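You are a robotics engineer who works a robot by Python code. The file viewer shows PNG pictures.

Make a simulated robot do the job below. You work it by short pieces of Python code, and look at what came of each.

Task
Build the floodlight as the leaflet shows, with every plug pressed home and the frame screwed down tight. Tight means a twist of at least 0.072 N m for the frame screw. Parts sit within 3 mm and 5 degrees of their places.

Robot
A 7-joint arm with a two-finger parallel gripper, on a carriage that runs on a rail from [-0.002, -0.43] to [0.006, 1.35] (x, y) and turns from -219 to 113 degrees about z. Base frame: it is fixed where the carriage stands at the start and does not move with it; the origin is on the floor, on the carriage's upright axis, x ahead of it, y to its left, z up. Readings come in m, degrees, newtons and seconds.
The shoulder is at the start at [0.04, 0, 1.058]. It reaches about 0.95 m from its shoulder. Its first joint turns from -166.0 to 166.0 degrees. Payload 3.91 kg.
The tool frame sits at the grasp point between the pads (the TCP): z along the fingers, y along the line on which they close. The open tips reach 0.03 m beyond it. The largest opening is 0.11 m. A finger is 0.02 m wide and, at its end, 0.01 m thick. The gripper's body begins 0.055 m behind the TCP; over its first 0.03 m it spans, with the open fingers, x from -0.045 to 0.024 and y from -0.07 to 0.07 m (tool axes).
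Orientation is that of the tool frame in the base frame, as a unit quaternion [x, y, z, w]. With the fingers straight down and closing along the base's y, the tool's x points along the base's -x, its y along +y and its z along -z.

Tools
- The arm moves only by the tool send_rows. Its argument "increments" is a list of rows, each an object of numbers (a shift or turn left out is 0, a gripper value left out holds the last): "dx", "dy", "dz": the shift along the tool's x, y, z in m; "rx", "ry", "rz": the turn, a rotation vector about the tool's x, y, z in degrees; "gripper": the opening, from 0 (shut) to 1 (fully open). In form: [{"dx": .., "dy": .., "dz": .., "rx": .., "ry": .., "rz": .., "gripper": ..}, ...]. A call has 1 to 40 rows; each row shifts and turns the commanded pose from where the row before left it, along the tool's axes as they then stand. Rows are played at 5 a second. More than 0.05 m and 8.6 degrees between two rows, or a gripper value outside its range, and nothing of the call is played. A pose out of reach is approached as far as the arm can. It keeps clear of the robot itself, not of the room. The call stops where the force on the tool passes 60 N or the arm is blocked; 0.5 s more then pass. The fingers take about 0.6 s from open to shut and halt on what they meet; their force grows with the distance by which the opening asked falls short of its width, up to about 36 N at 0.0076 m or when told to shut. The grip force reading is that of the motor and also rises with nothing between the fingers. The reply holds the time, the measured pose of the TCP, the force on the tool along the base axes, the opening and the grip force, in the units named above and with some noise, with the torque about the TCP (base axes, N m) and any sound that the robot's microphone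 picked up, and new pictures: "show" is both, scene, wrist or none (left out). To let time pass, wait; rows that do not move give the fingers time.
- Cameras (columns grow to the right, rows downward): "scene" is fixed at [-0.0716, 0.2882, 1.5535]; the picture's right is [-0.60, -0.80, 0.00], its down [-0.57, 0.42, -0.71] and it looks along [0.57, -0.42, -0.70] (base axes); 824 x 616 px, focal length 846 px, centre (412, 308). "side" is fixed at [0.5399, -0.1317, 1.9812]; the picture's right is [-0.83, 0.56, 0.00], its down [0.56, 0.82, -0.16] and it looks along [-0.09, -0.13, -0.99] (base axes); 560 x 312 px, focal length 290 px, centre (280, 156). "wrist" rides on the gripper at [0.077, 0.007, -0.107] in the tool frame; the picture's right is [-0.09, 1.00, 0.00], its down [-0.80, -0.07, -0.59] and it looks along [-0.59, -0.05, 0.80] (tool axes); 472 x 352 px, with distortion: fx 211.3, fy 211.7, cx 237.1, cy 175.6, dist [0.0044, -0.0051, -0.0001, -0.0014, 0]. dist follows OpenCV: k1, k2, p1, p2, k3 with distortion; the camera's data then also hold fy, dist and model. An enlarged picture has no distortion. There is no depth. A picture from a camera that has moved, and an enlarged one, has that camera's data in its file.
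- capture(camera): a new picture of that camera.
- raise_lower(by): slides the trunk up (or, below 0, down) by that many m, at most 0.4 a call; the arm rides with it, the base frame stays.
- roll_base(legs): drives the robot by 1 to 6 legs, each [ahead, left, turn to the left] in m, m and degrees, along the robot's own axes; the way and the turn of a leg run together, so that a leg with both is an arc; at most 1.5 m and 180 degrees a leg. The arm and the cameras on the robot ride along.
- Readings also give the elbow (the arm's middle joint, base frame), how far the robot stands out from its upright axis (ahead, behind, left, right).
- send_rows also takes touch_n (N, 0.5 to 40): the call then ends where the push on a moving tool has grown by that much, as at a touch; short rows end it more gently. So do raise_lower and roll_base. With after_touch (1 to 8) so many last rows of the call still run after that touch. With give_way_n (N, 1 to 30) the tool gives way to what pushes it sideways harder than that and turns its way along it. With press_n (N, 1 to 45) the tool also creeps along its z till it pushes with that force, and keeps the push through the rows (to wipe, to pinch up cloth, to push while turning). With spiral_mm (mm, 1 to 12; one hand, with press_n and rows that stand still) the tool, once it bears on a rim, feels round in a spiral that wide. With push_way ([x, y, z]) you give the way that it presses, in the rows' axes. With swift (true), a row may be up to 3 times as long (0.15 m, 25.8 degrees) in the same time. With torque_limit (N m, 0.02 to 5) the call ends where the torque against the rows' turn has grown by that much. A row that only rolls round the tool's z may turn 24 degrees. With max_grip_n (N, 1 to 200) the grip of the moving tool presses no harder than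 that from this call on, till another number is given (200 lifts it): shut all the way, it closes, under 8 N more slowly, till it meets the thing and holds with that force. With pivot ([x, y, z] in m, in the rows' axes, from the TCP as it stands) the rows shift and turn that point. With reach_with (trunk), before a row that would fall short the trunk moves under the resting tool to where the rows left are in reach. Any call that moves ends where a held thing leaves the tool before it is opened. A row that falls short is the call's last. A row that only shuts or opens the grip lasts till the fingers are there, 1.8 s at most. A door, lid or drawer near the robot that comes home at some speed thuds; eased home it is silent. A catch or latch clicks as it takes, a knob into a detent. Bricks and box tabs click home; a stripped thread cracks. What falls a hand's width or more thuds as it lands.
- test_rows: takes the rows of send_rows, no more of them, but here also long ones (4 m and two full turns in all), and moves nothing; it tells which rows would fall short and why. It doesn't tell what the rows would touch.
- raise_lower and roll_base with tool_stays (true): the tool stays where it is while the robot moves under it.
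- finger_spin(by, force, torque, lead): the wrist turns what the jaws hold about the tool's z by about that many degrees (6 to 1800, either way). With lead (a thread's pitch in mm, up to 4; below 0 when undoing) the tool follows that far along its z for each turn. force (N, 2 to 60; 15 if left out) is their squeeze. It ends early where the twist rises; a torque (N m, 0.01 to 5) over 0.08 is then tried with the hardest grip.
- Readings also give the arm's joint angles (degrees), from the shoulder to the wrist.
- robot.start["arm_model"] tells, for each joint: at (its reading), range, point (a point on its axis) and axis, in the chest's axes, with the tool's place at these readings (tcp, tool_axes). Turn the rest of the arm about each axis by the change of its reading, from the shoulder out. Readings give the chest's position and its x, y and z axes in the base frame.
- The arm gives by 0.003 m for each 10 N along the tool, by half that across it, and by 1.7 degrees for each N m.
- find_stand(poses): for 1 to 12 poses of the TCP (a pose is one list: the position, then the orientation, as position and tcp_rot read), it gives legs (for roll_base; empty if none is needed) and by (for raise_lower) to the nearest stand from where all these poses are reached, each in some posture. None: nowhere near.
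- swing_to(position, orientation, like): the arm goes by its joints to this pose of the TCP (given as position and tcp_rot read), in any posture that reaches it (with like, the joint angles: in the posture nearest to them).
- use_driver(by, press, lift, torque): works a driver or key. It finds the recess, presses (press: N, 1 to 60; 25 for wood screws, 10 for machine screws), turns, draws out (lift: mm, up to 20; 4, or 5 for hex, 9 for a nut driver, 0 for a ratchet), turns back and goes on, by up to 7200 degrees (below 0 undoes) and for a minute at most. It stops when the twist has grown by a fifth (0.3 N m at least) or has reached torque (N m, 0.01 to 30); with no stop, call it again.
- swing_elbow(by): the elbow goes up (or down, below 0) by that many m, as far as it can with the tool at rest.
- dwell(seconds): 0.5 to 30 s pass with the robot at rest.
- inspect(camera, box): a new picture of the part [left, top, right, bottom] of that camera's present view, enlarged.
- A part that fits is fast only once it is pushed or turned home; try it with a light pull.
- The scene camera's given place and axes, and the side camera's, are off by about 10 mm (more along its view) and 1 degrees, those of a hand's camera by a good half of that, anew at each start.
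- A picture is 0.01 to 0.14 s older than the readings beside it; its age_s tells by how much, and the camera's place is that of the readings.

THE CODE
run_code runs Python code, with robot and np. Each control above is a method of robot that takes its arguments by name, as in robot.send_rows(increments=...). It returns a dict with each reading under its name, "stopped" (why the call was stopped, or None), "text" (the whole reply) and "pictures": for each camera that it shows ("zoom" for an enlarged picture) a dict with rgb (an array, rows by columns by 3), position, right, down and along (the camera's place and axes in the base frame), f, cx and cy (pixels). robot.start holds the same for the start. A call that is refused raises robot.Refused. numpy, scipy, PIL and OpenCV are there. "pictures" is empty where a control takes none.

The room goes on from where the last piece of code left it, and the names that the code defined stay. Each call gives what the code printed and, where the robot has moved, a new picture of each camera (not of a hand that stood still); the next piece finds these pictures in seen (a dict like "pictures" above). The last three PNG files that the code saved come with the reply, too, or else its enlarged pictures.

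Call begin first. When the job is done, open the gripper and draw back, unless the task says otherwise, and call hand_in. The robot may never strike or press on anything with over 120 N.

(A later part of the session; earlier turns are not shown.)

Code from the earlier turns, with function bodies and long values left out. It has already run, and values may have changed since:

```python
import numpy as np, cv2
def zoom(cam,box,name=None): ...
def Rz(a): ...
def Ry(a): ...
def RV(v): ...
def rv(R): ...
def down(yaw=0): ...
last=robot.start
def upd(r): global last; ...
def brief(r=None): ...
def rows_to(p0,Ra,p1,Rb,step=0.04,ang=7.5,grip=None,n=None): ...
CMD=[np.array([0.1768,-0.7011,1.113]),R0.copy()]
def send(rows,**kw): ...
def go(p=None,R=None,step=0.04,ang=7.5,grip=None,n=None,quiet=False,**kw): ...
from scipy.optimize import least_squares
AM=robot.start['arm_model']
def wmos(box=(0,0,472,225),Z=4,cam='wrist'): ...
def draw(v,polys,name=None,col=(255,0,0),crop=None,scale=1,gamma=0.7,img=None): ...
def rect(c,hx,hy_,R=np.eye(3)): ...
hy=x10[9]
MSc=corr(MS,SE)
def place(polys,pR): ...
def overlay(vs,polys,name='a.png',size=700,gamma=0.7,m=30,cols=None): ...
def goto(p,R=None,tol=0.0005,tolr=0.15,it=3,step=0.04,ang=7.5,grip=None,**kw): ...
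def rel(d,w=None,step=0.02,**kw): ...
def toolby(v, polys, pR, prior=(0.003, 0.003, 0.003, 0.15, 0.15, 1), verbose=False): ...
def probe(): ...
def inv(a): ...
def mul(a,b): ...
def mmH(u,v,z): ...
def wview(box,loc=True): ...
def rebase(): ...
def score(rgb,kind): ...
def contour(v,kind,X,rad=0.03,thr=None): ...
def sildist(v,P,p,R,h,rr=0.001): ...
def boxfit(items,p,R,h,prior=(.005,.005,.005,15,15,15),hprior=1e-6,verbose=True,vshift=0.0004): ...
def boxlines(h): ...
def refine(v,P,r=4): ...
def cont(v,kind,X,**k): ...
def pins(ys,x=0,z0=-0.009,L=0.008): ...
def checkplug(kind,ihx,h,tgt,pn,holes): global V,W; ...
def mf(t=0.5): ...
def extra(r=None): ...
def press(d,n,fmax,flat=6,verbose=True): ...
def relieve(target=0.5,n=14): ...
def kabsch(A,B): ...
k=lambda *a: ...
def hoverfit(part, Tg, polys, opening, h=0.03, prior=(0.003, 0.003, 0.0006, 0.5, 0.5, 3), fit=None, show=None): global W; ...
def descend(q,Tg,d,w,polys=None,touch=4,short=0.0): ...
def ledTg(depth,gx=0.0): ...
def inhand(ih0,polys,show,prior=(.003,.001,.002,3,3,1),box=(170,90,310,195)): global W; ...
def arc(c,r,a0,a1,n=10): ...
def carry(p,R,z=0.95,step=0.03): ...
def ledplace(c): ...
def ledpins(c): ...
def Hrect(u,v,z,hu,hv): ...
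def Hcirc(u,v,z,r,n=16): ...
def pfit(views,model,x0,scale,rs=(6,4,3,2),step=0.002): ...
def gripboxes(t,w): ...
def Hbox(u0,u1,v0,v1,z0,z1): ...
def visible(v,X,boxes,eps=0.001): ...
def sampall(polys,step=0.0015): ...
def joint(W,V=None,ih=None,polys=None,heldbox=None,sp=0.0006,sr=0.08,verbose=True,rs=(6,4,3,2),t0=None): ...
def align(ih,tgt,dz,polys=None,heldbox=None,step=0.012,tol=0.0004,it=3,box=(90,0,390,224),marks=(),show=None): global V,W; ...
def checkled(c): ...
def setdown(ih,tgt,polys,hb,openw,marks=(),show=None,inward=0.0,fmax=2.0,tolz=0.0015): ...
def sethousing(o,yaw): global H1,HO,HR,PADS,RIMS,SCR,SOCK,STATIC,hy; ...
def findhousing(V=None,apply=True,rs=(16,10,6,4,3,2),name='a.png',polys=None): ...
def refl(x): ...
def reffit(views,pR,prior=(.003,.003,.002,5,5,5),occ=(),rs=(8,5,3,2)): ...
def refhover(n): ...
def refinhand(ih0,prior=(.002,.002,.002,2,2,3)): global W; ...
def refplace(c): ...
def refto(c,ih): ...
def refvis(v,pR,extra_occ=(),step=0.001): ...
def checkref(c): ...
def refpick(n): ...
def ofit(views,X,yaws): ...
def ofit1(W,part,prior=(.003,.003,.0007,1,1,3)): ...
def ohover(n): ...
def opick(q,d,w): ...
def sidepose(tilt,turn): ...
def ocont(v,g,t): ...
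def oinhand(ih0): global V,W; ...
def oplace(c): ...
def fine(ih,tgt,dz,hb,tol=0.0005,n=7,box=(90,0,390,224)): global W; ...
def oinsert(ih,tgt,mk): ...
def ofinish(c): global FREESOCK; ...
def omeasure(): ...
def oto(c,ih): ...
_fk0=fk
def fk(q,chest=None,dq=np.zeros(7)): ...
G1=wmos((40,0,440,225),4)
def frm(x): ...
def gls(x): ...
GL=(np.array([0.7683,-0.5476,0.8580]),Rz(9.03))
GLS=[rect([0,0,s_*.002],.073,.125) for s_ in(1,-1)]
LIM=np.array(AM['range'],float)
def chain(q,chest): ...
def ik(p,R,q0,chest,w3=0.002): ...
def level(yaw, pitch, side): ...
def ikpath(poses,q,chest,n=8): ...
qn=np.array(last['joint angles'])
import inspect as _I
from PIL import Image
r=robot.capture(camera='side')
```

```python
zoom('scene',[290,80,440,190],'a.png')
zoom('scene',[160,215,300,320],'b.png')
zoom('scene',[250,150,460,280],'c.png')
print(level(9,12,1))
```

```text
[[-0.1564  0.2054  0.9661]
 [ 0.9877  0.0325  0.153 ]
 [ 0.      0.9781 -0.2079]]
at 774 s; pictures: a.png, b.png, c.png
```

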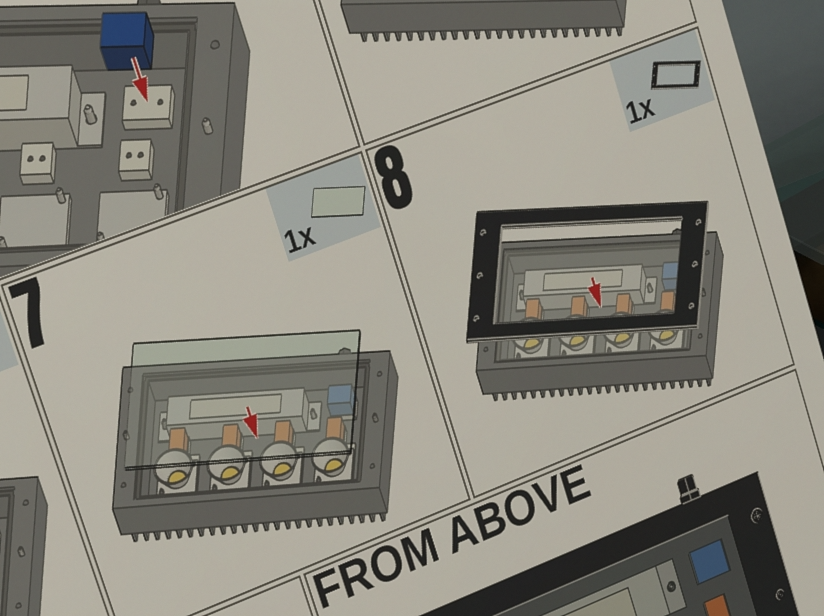

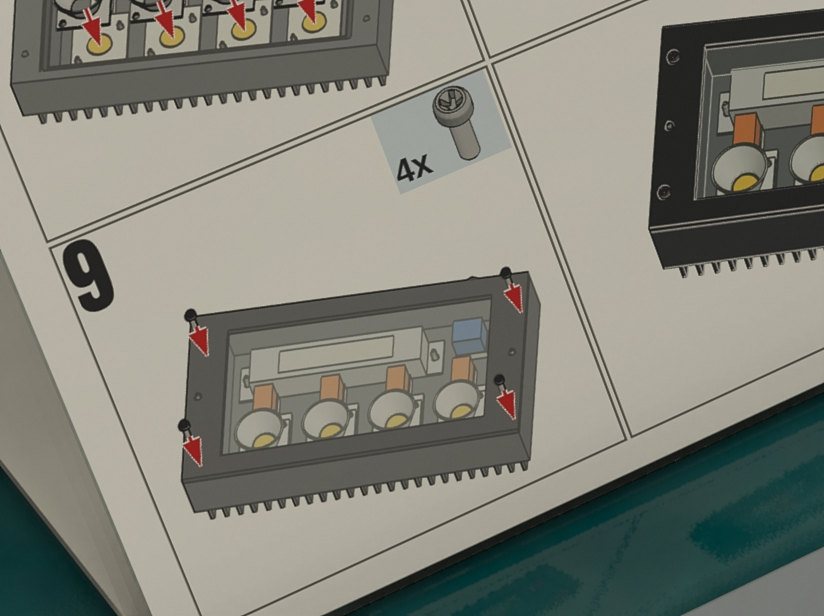

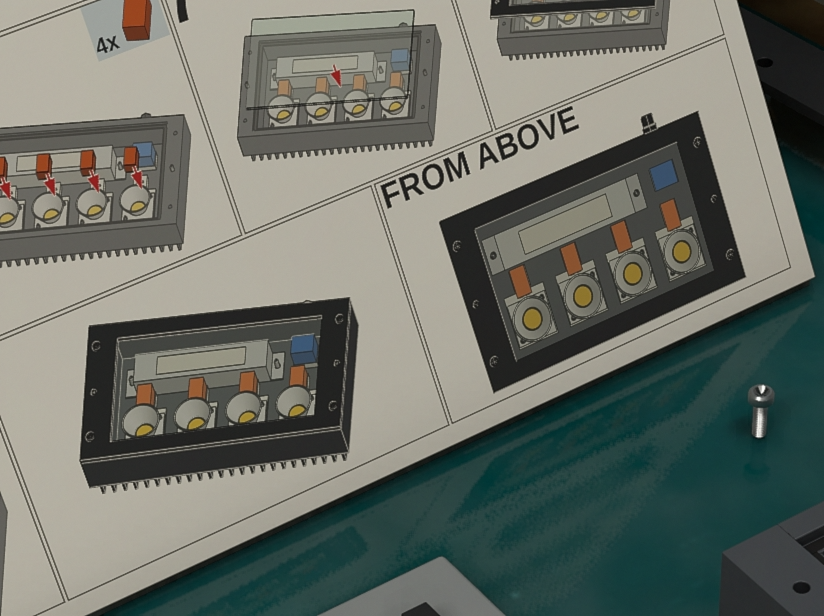

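```python
Rg=level(9,12,1)
r=go(np.array([0.655,-0.5655,0.99]),Rg,step=0.02,ang=4)
print(last['text'])
```

```text
t 777.0 p [ 0.6546 -0.5663  0.9894] rv [ 63.83 -54.51 -67.3 ] F [-0.1, 0.3, 0.8] M [0.01, -0.03, 0.0] w 0.0599 gf 0.0 q [68.1, 64.4, 33.1, 75.7, 83.1, 40.2, -47.5] stop None {}
   err mm [-0.4 -0.8 -0.6] deg [ 0.02 -0.03 -0.01]
time: 777.0
position: [0.6546, -0.5663, 0.9894]
tcp_rot: [0.505, 0.591, 0.479, 0.409]
ft_force: [-0.1, 0.3, 0.8]
moment: [0.01, -0.03, 0.0]
grip_width: 0.0599
finger_force: 0.0
joint angles: [68.1, 64.4, 33.1, 75.7, 83.1, 40.2, -47.5]
elbow: [0.1937, -0.4524, 1.2321]
joints allow a turn about the tool's z of: [220.0, -210.0]
trunk travel left (down, up): [-0.544, 0.046]
robot x, y, heading: [-0.0008, -0.1299, 0.5]
stands out: [0.69, 0.209, 1.691, 0.533]
chest position: [0.0007, -0.1287, 1.0993]
chest axes: [[1.0, 0.0091, 0.0], [-0.0091, 1.0, -0.0001], [0.0, 0.0001, 1.0]]
at 777 s; pictures: scene, wrist, side
```

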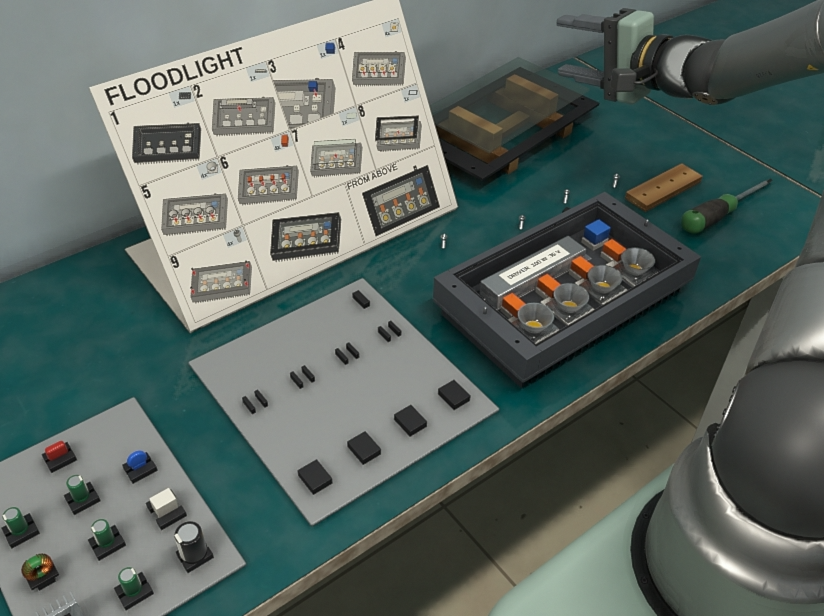

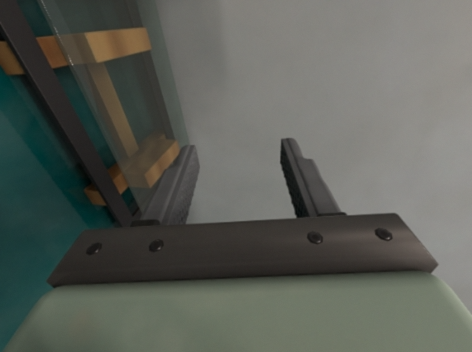

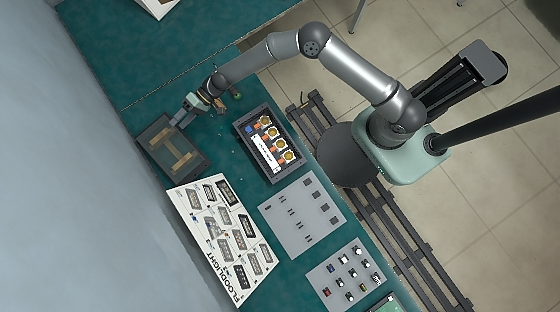

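```python
Rg=level(9,12,1)
ex=Rz(9.03)@[1,0,0]
edge=GL[0]-0.073*ex   # near edge centre, mid-thickness
# final (tilted) pose: glass pivots on the rests' far ends (119 mm from near edge, z=.856)
th=np.radians(12)
piv=edge+0.119*ex+[0,0,-0.002]
def ontilt(s,h=0.002): # point s from near edge, h above the bottom face
    return piv+(s-0.119)*Rg[:,2]+h*Rg[:,1]
pG=ontilt(0.003)
print('TCP',pG)
for w in(0.06,0.07):
  for back in(0,0.02,0.04,0.05):
    p=pG-back*ex
    tipin=p+0.03*Rg[:,2]-w/2*Rg[:,1]
    tipout=p+0.03*Rg[:,2]-(w/2+.01)*Rg[:,1]
    s_edge=((edge-(p-w/2*Rg[:,1]))@ex)/np.cos(th)
    print(w,back,'lower tip inner',tipin.round(4),'outer',tipout.round(4),'pad z at glass edge',(p-w/2*Rg[:,1]+s_edge*Rg[:,2])[2].round(4),'body low',(p-0.055*Rg[:,2]-0.07*Rg[:,1]).round(4))
q=ikpath([(pG-0.05*ex+[0,0,0.05],Rg),(pG-0.05*ex,Rg),(pG,Rg)],last['joint angles'],np.array(last['chest position']))
print(chain(q,np.array(last['chest position'])).round(3))
```

```text
TCP [ 0.7021 -0.5581  0.8821]
0.06 0 lower tip inner [ 0.7249 -0.5545  0.8465] outer [ 0.7228 -0.5548  0.8367] pad z at glass edge 0.8527 body low [ 0.6346 -0.5688  0.825 ]
0.06 0.02 lower tip inner [ 0.7051 -0.5576  0.8465] outer [ 0.7031 -0.5579  0.8367] pad z at glass edge 0.8484 body low [ 0.6148 -0.5719  0.825 ]
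0.06 0.04 lower tip inner [ 0.6854 -0.5607  0.8465] outer [ 0.6833 -0.5611  0.8367] pad z at glass edge 0.8442 body low [ 0.5951 -0.575   0.825 ]
0.06 0.05 lower tip inner [ 0.6755 -0.5623  0.8465] outer [ 0.6735 -0.5626  0.8367] pad z at glass edge 0.842 body low [ 0.5852 -0.5766  0.825 ]
0.07 0 lower tip inner [ 0.7239 -0.5546  0.8416] outer [ 0.7218 -0.5549  0.8318] pad z at glass edge 0.8476 body low [ 0.6346 -0.5688  0.825 ]
0.07 0.02 lower tip inner [ 0.7041 -0.5578  0.8416] outer [ 0.7021 -0.5581  0.8318] pad z at glass edge 0.8433 body low [ 0.6148 -0.5719  0.825 ]
0.07 0.04 lower tip inner [ 0.6844 -0.5609  0.8416] outer [ 0.6823 -0.5612  0.8318] pad z at glass edge 0.8391 body low [ 0.5951 -0.575   0.825 ]
0.07 0.05 lower tip inner [ 0.6745 -0.5625  0.8416] outer [ 0.6724 -0.5628  0.8318] pad z at glass edge 0.8369 body low [ 0.5852 -0.5766  0.825 ]
[ 53.  66.   8.  74. 103.  56. -52.] err 0.0 min|q6| 43.0 elbow [ 0.26 -0.41  1.22] wrist [ 0.455 -0.597  0.975]
[ 50.  72.   2.  70. 108.  60. -54.] err 0.0 min|q6| 57.0 elbow [ 0.28 -0.41  1.18] wrist [ 0.455 -0.597  0.925]
[ 45.  75.   1.  61. 109.  56. -48.] err 0.0 min|q6| 56.0 elbow [ 0.31 -0.4   1.16] wrist [ 0.504 -0.589  0.925]
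[[ 0.041 -0.129  0.939]
 [ 0.041 -0.129  1.099]
 [ 0.119 -0.207  1.128]
 [ 0.307 -0.396  1.159]
 [ 0.383 -0.471  1.102]
 [ 0.504 -0.589  0.925]
 [ 0.572 -0.579  0.91 ]
 [ 0.702 -0.558  0.882]]
at 777 s; pictures: none, as the robot has not moved
```

```python
r=go(pG-0.05*ex+[0,0,0.035],Rg,step=0.015,touch_n=6)
print(extra())
W1=wmos((0,0,472,264),3)
draw(W1,place(GLS,(np.zeros(3),np.eye(3))) if np.abs(np.array(GLS[0])).max()>0.4 else place(GLS,GL),'a.png',scale=0.8)
zoom('scene',[480,60,700,225],'b.png')
```

```text
t 780.3 p [ 0.6509 -0.5661  0.9152] rv [ 63.89 -54.55 -67.36] F [-0.1, 0.3, -0.8] M [0.01, 0.04, 0.03] w 0.0599 gf 0.0 q [67.7, 72.6, 32.7, 72.6, 84.0, 41.1, -53.9] stop None {}
   err mm [-1.8 -0.2 -1.9] deg [ 0.08 -0.07 -0.07]
[]
at 780 s; pictures: scene, wrist, side, a.png, b.png
```

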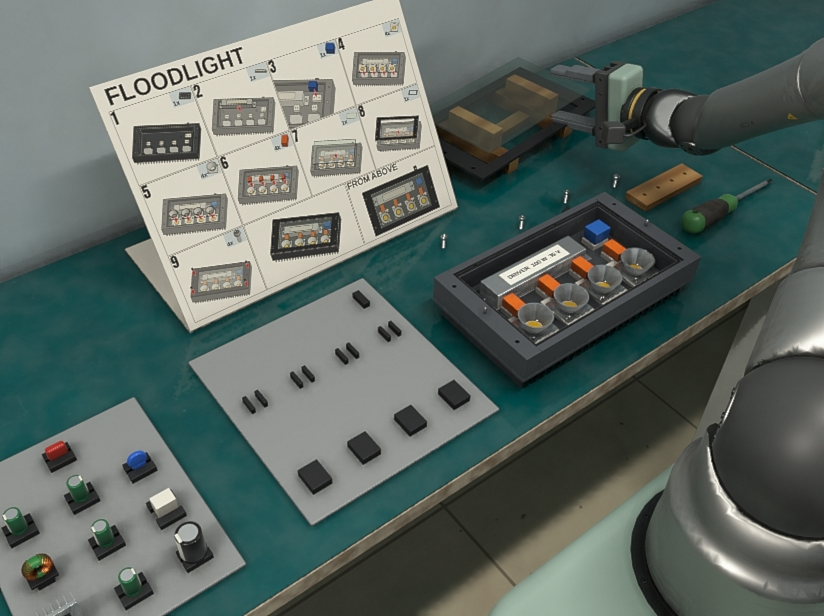

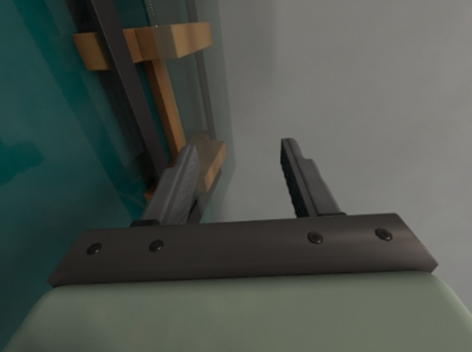

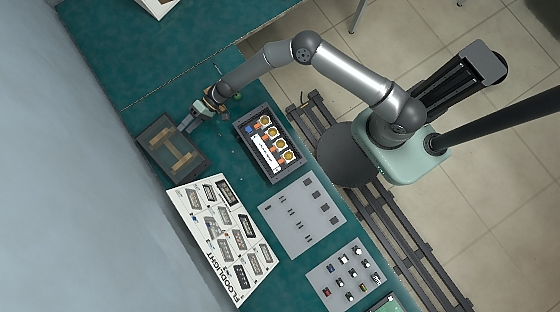

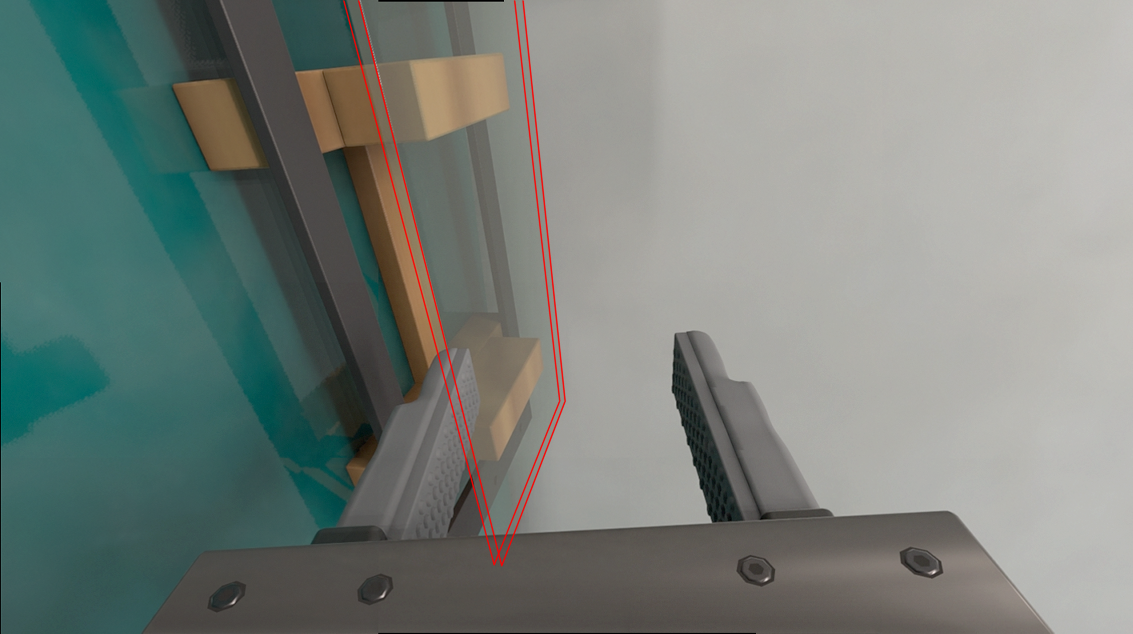

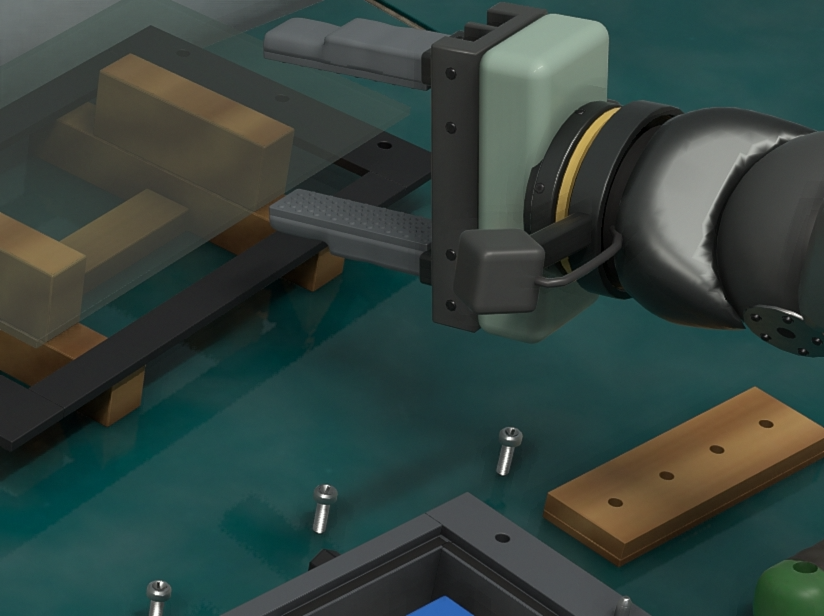

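```python
r=go(pG-0.048*Rg[:,2]+[0,0,0.002],Rg,step=0.01,touch_n=4)
r=goto(pG-0.048*Rg[:,2],Rg)
W1=wmos((60,0,340,240),4)
gb=gripboxes(W1['tool'],0.06)
draw(W1,place(GLS,(np.zeros(3),np.eye(3))) if np.abs(np.array(GLS[0])).max()>0.4 else place(GLS,GL),'a.png',scale=0.9)
zoom('scene',[480,60,700,225],'b.png')
```

```text
t 781.6 p [ 0.6556 -0.5668  0.8939] rv [ 63.89 -54.55 -67.36] F [0.4, 0.6, -0.1] M [0.01, 0.0, 0.0] w 0.0599 gf 0.0 q [66.9, 75.5, 32.4, 70.3, 83.8, 41.5, -54.7] stop None {}
   err mm [-0.1 -1.4 -0.2] deg [ 0.08 -0.07 -0.07]
t 782.7 p [ 0.6555 -0.5657  0.892 ] rv [ 63.77 -54.44 -67.51] F [-0.4, 0.7, -0.1] M [-0.01, -0.01, 0.0] w 0.0599 gf 0.1 q [66.9, 75.7, 32.4, 70.2, 83.8, 41.5, -54.8] stop None {}
   its 0 err mm [ 0.4 -0.1 -0.3] deg [0.1  0.06 0.01] cmd off [0. 0. 0.]
at 783 s; pictures: scene, wrist, side, a.png, b.png
```

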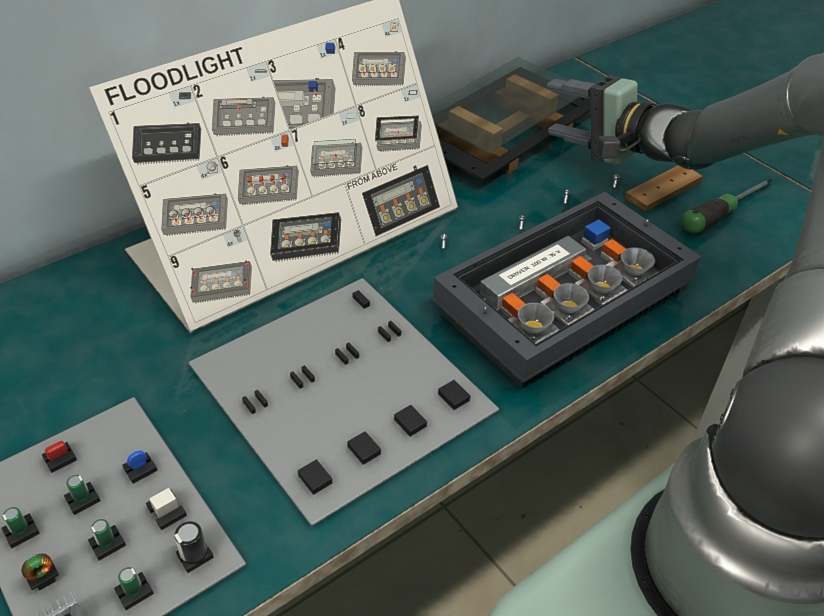

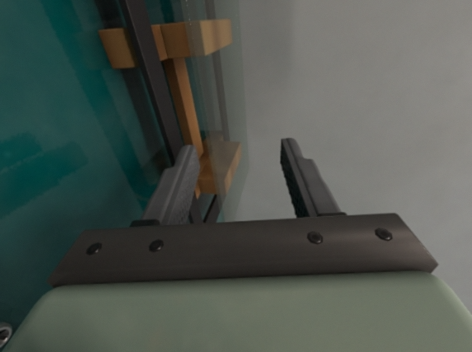

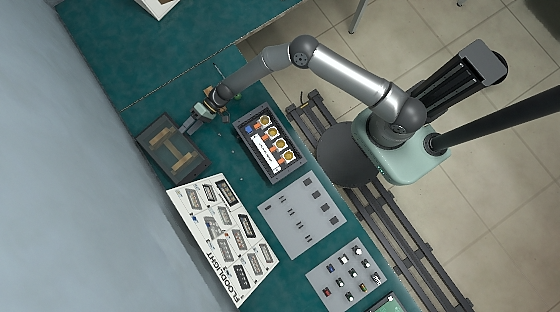

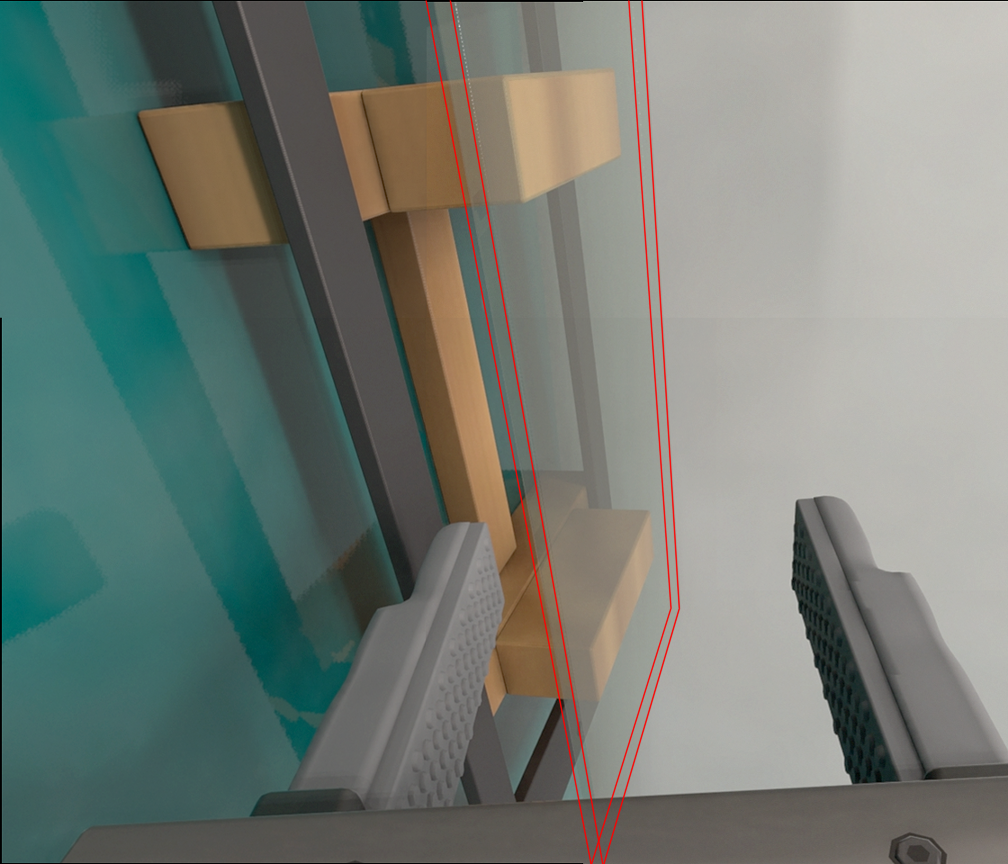

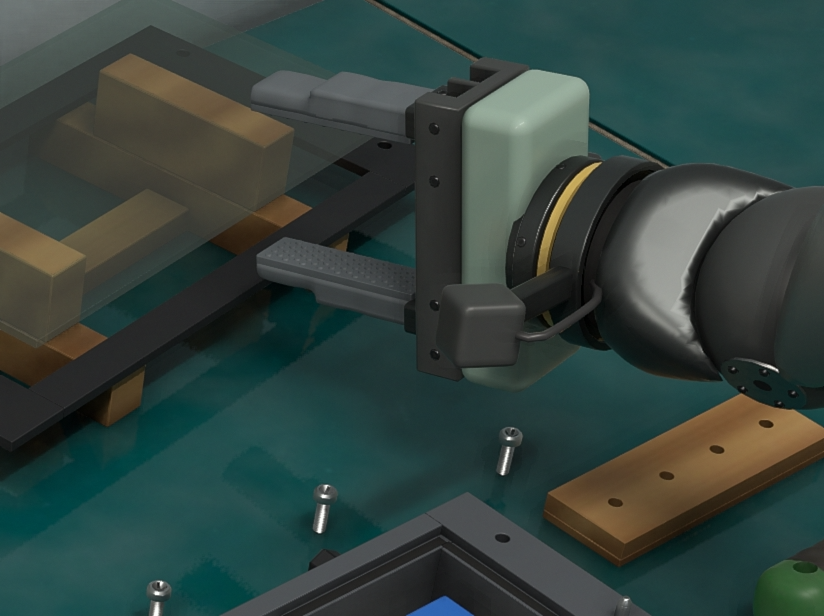

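```python
r=go(pG-0.022*Rg[:,2]-[0,0,0.001],Rg,step=0.006,touch_n=2.5)
print(extra(), mf())
if not r['stopped']:
    r=go(pG-[0,0,0.001],Rg,step=0.006,touch_n=2.5)
print(extra(), mf())
W1=wmos((60,0,340,240),4)
GLW=GLS if np.abs(np.array(GLS[0])).max()>0.4 else place(GLS,GL)
draw(W1,GLW,'a.png',scale=0.9)
zoom('scene',[480,60,700,225],'b.png')
```

```text
t 784.2 p [ 0.6795 -0.5627  0.8841] rv [ 63.72 -54.53 -67.32] F [-0.1, -0.1, 0.0] M [-0.01, 0.01, 0.01] w 0.0599 gf 0.0 q [63.7, 78.0, 32.0, 65.1, 83.2, 40.8, -52.5] stop None {}
   err mm [-1.3 -1.3 -1.5] deg [-0.04  0.03 -0.06]
[] [0.13 0.22 0.19]
t 786.0 p [ 0.6998 -0.5598  0.8801] rv [ 63.85 -54.39 -67.32] F [-0.4, 0.1, 0.1] M [0.02, 0.02, 0.0] w 0.0599 gf 0.0 q [60.9, 79.9, 31.6, 60.7, 82.5, 40.2, -50.1] stop None {}
   err mm [-2.3 -1.7 -1. ] deg [0.08 0.04 0.04]
[] [-0.18 -0.26 -0.15]
at 787 s; pictures: scene, wrist, side, a.png, b.png
```

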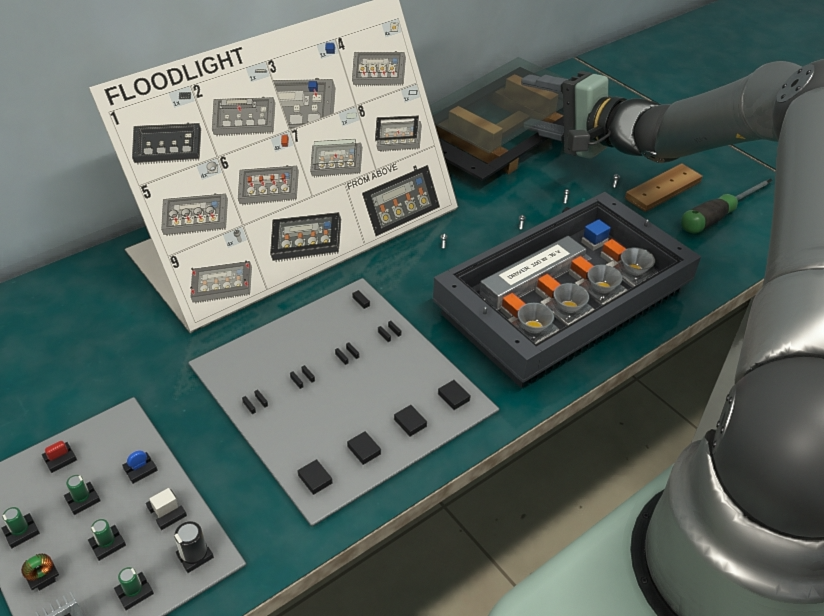

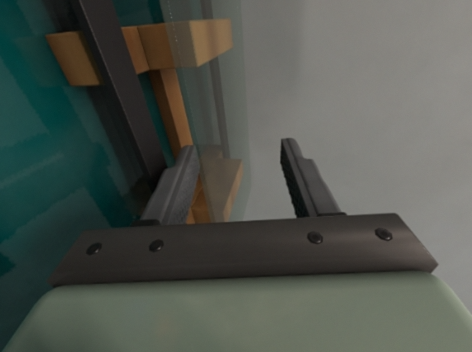

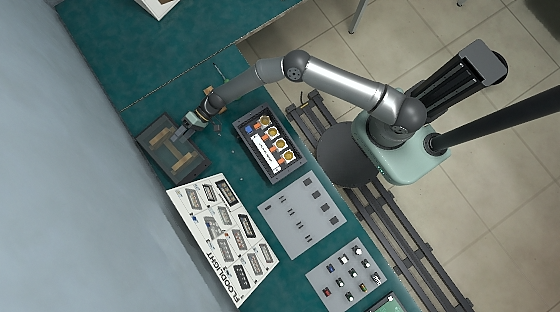

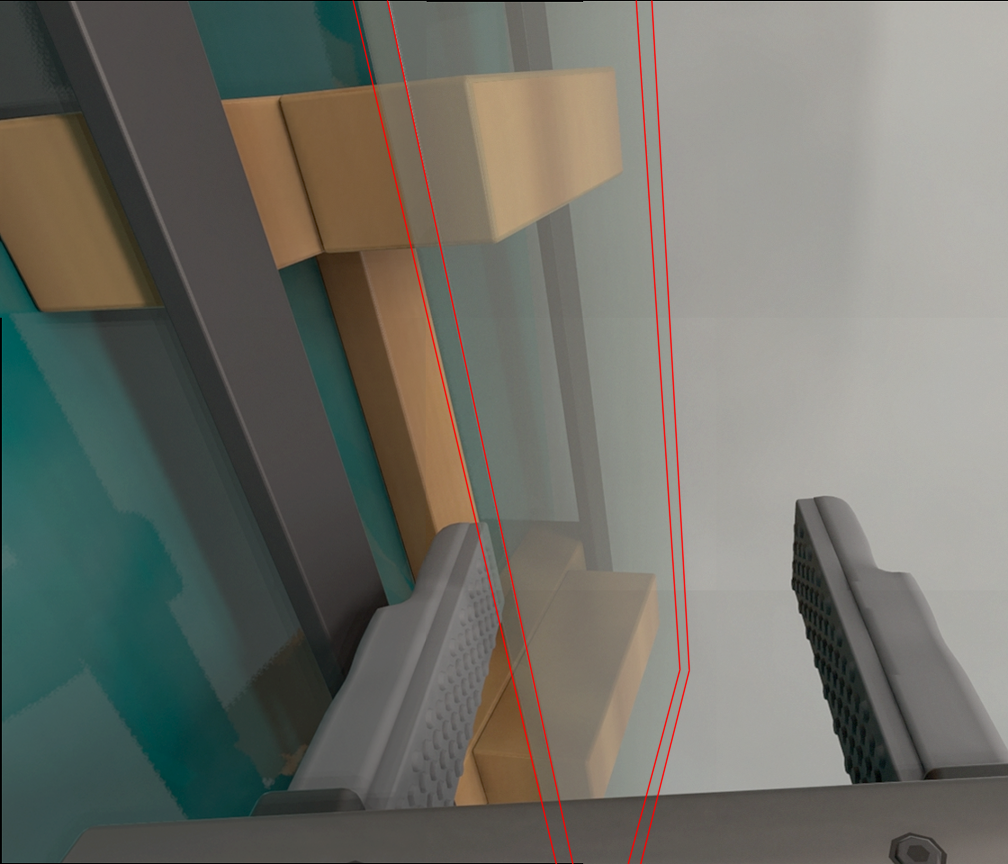

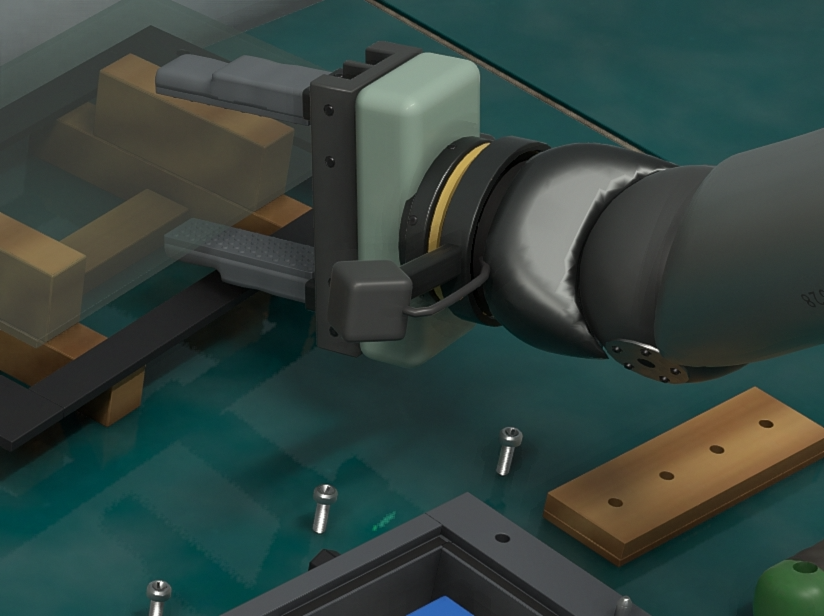

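```python
r=goto(pG+[0,0,0.001],Rg,step=0.004)
f0=mf(1.0);print(f0,last['moment'])
for w in [0.056,0.052,0.048,0.044,0.040,0.036,0.032,0.028,0.024,0.020,0.016,0.012]:
    r=send([dict(gripper=w/0.11)]);print(w,r['grip_width'],r['finger_force'],r['ft_force'],r['moment'],extra(),r['stopped'])
    if r['stopped'] or abs(r['ft_force'][2])>6: break
print(mf(1.0))
W1=wmos((60,0,340,240),4)
draw(W1,GLW,'a.png',scale=0.9)
zoom('scene',[420,30,680,225],'b.png')
```

```text
t 788.7 p [ 0.7018 -0.5583  0.8834] rv [ 63.77 -54.44 -67.51] F [-0.6, -0.9, 0.7] M [-0.01, 0.01, 0.0] w 0.0599 gf 0.1 q [60.9, 79.6, 31.7, 60.8, 82.5, 40.1, -49.9] stop None {}
   its 1 err mm [ 0.3 -0.   0.3] deg [ 0.11  0.09 -0.  ] cmd off [0.9 0.3 0.7]
[0.05 0.03 0.08] [-0.03, 0.01, -0.03]
0.056 0.0558 0.1 [0.1, -0.8, 0.8] [-0.01, 0.0, -0.01] [] None
0.052 0.052 0.5 [0.4, 0.7, -1.3] [-0.01, -0.02, -0.01] [] None
0.048 0.0485 0.6 [0.1, 0.3, -0.8] [-0.03, -0.01, 0.01] [] None
0.044 0.0443 0.6 [-0.7, -0.2, -1.2] [-0.02, 0.05, 0.0] [] None
0.04 0.0407 0.7 [-0.6, 0.0, -1.2] [-0.02, 0.0, 0.0] [] None
0.036 0.0358 0.7 [-0.3, -0.3, -1.4] [0.01, 0.01, 0.0] [] None
0.032 0.0323 0.7 [-0.8, 0.0, -0.6] [0.01, 0.01, 0.0] [] None
0.028 0.0281 0.9 [0.4, -0.1, -1.8] [-0.03, 0.0, -0.01] [] None
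0.024 0.0244 0.4 [-1.8, -0.3, -1.0] [-0.01, 0.02, 0.06] [] None
0.02 0.0203 0.7 [-0.5, 0.4, -0.6] [0.02, -0.03, 0.01] [] None
0.016 0.0159 0.7 [-1.0, -0.4, -1.4] [-0.01, -0.06, 0.0] [] None
0.012 0.0119 0.5 [-0.6, 0.1, -1.1] [0.04, 0.0, 0.01] [] None
[-0.31 -0.13 -1.15]
at 798 s; pictures: scene, wrist, side, a.png, b.png
```

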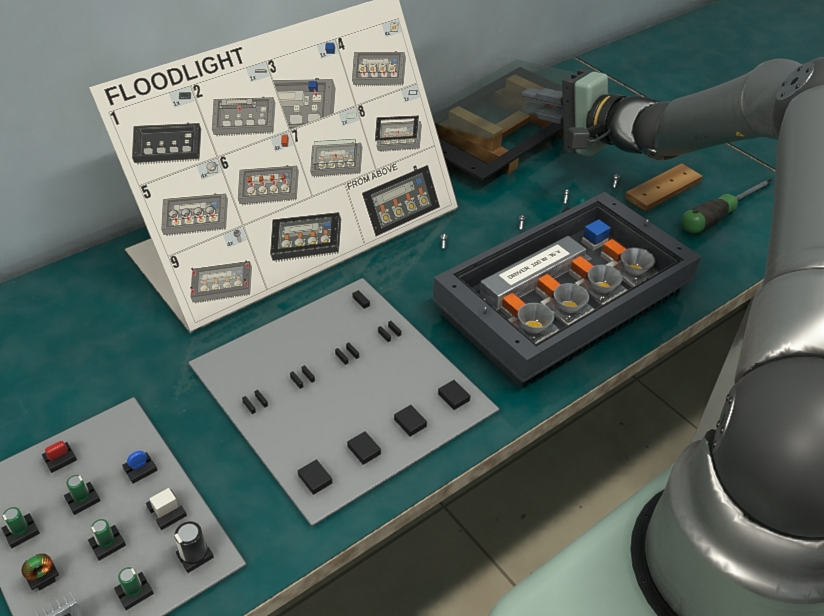

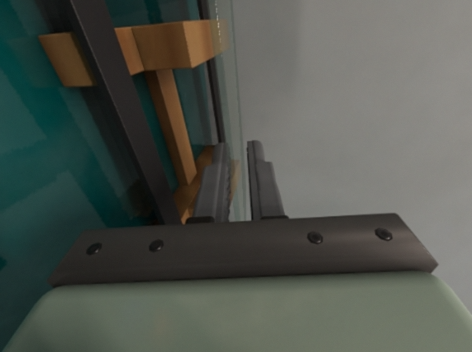

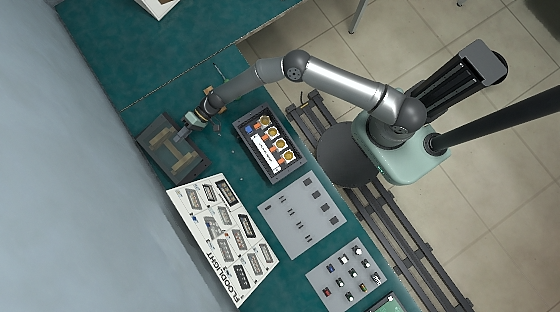

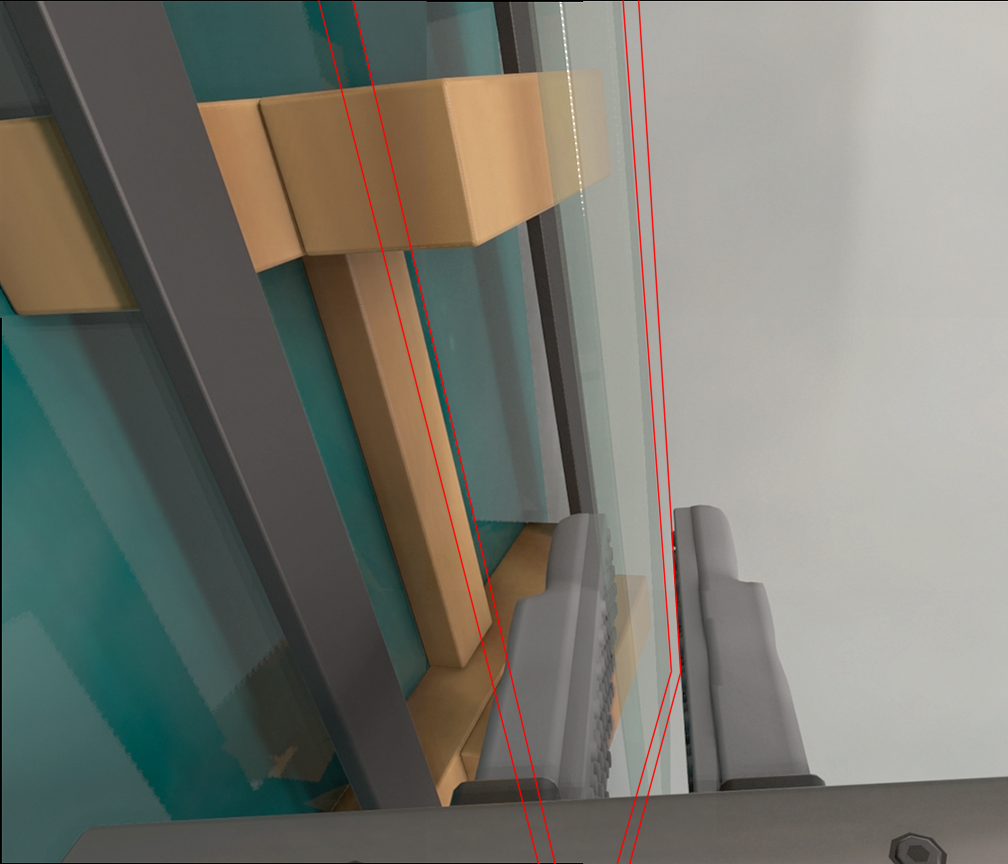

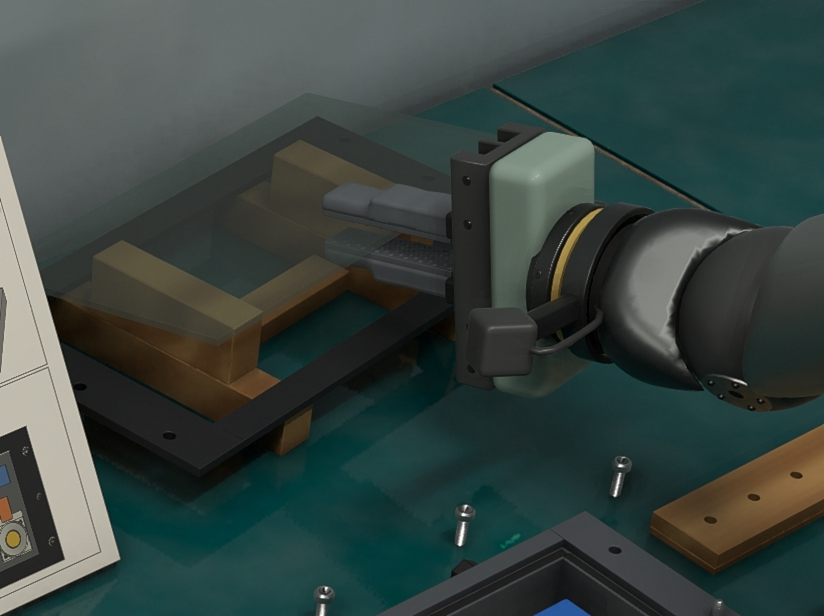

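```python
for w in [0.008,0.004,0.0]:
    r=send([dict(gripper=w/0.11)]);print(w,r['grip_width'],r['finger_force'],r['ft_force'],r['moment'],extra(),r['stopped'])
print(mf(1.0),last['moment'],last['grip_width'],last['finger_force'])
r=rel([0,0,0.012],step=0.003)
print(mf(1.0),last['moment'],last['grip_width'],last['finger_force'],extra())
W1=wmos((60,0,340,240),4)
draw(W1,[],'a.png',scale=0.9)
zoom('scene',[420,30,680,225],'b.png')
```

```text
0.008 0.0079 0.2 [-0.9, -0.6, -0.7] [-0.02, -0.04, -0.01] [] None
0.004 0.0047 1.2 [-0.5, -0.1, -1.5] [-0.01, 0.07, -0.01] [] None
0.0 0.0037 35.7 [1.0, 0.5, -1.7] [0.05, 0.15, 0.0] [] None
[ 0.1  -0.35 -0.03] [0.03, 0.11, 0.01] 0.0037 35.9
t 802.1 p [ 0.7021 -0.5592  0.8935] rv [ 63.55 -54.36 -67.15] F [-0.3, 0.3, -3.6] M [-0.04, 0.25, -0.03] w 0.0037 gf 35.7 q [61.0, 78.2, 31.8, 61.7, 82.5, 39.6, -49.6] stop None {}
   err mm [-0.9 -1.5 -2.3] deg [-0.1   0.24  0.15]
[ 0.16 -0.01 -3.64] [-0.03, 0.24, -0.03] 0.0037 35.4 []
at 803 s; pictures: scene, wrist, side, a.png, b.png
```

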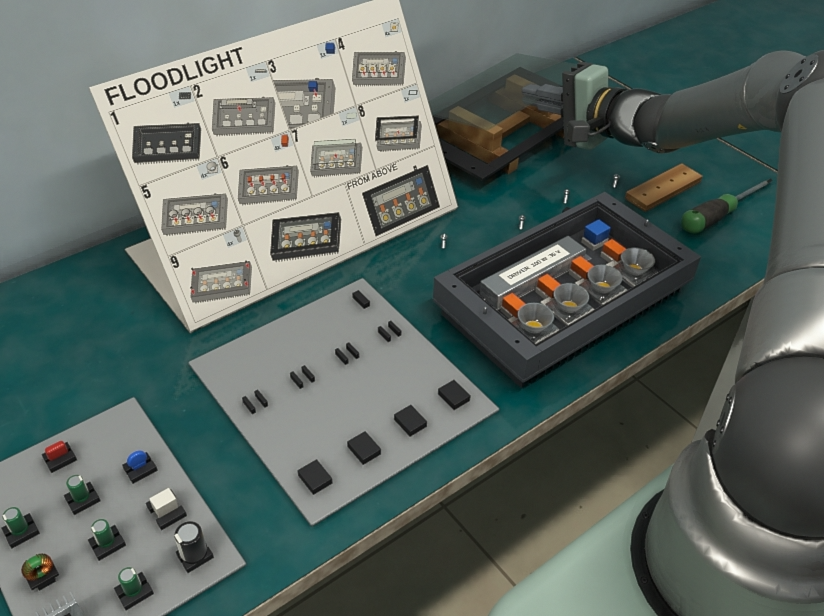

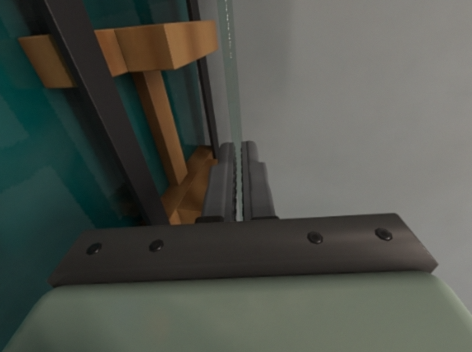

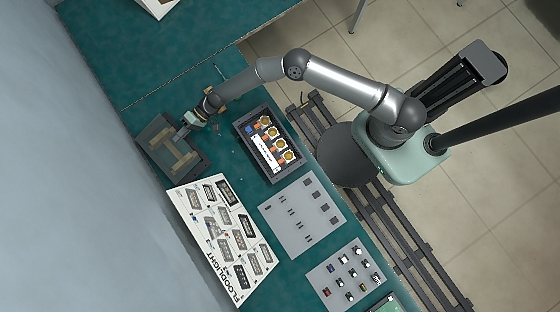

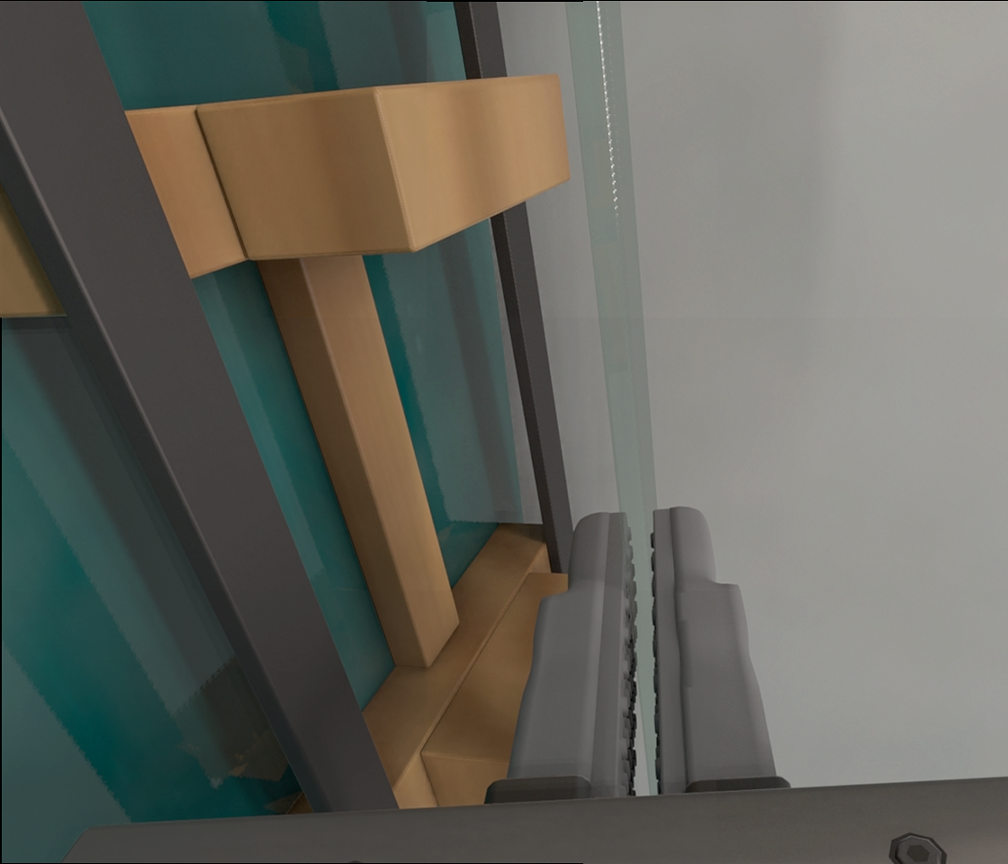

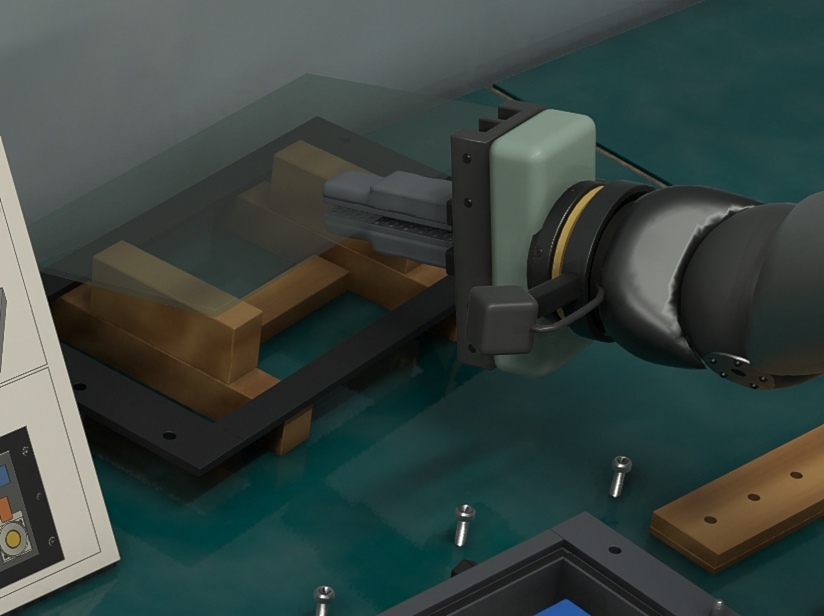

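```python
r=go(np.array([0.690,-0.561,0.96]),Rg,step=0.008)
print(mf(1.0),last['moment'],last['grip_width'],extra())
Rp=level(hy,2.8,1)
def tst(L):
    p,R=CMD;rows=[]
    for p1,R1 in L:
        rows+=rows_to(p,R,p1,R1,0.045,6);p,R=np.array(p1),R1
    t=robot.test_rows(increments=rows);print(len(rows),t['text'])
tst([([0.45,-0.56,0.96],level(hy,6,1))])
ch=np.array(last['chest position'])
q=ikpath([([0.57,-0.56,0.96],level(4,9,1)),([0.45,-0.56,0.96],level(hy,6,1))],last['joint angles'],ch)
ch2=ch+[0.001,0.18,0]
q=ikpath([([0.38,-0.35,0.93],Rp),([0.315,-0.35,0.90],Rp),([0.315,-0.35,0.865],Rp),([0.27,-0.35,0.865],Rp)],q,ch2)
```

```text
t 805.4 p [ 0.6901 -0.5614  0.9597] rv [ 63.69 -54.5  -67.16] F [-0.7, 0.5, -3.7] M [-0.07, 0.23, 0.02] w 0.0037 gf 35.4 q [63.6, 70.0, 32.6, 68.3, 82.6, 38.9, -46.9] stop None {}
   err mm [ 0.1 -0.4 -0.3] deg [-0.14  0.02  0.07]
[ 0.32  0.26 -3.78] [-0.07, 0.28, 0.02] 0.0037 []
6 every row is in reach
[ 59.  56.   8.  93. 111.  62. -64.] err 0.0 min|q6| 42.0 elbow [ 0.22 -0.42  1.28] wrist [ 0.368 -0.574  0.992]
[ 65.  51.   0. 109. 113.  76. -72.] err 0.0 min|q6| 64.0 elbow [ 0.18 -0.42  1.31] wrist [ 0.246 -0.559  0.981]
[ 71.  54.  -1. 117. 109.  85. -82.] err 0.0 min|q6| 77.0 elbow [ 0.15 -0.26  1.29] wrist [ 0.175 -0.348  0.94 ]
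[ 78.  58.  -2. 118. 101.  88. -86.] err 0.0 min|q6| 86.0 elbow [ 0.11 -0.29  1.27] wrist [ 0.11  -0.348  0.91 ]
[ 80.  64.  -1. 115. 100.  88. -88.] err 0.0 min|q6| 88.0 elbow [ 0.11 -0.3   1.23] wrist [ 0.11  -0.348  0.875]
[ 85.  64.  -2. 116.  95.  89. -89.] err 0.0 min|q6| 88.0 elbow [ 0.07 -0.3   1.23] wrist [ 0.065 -0.348  0.875]
at 806 s; pictures: scene, wrist, side
```

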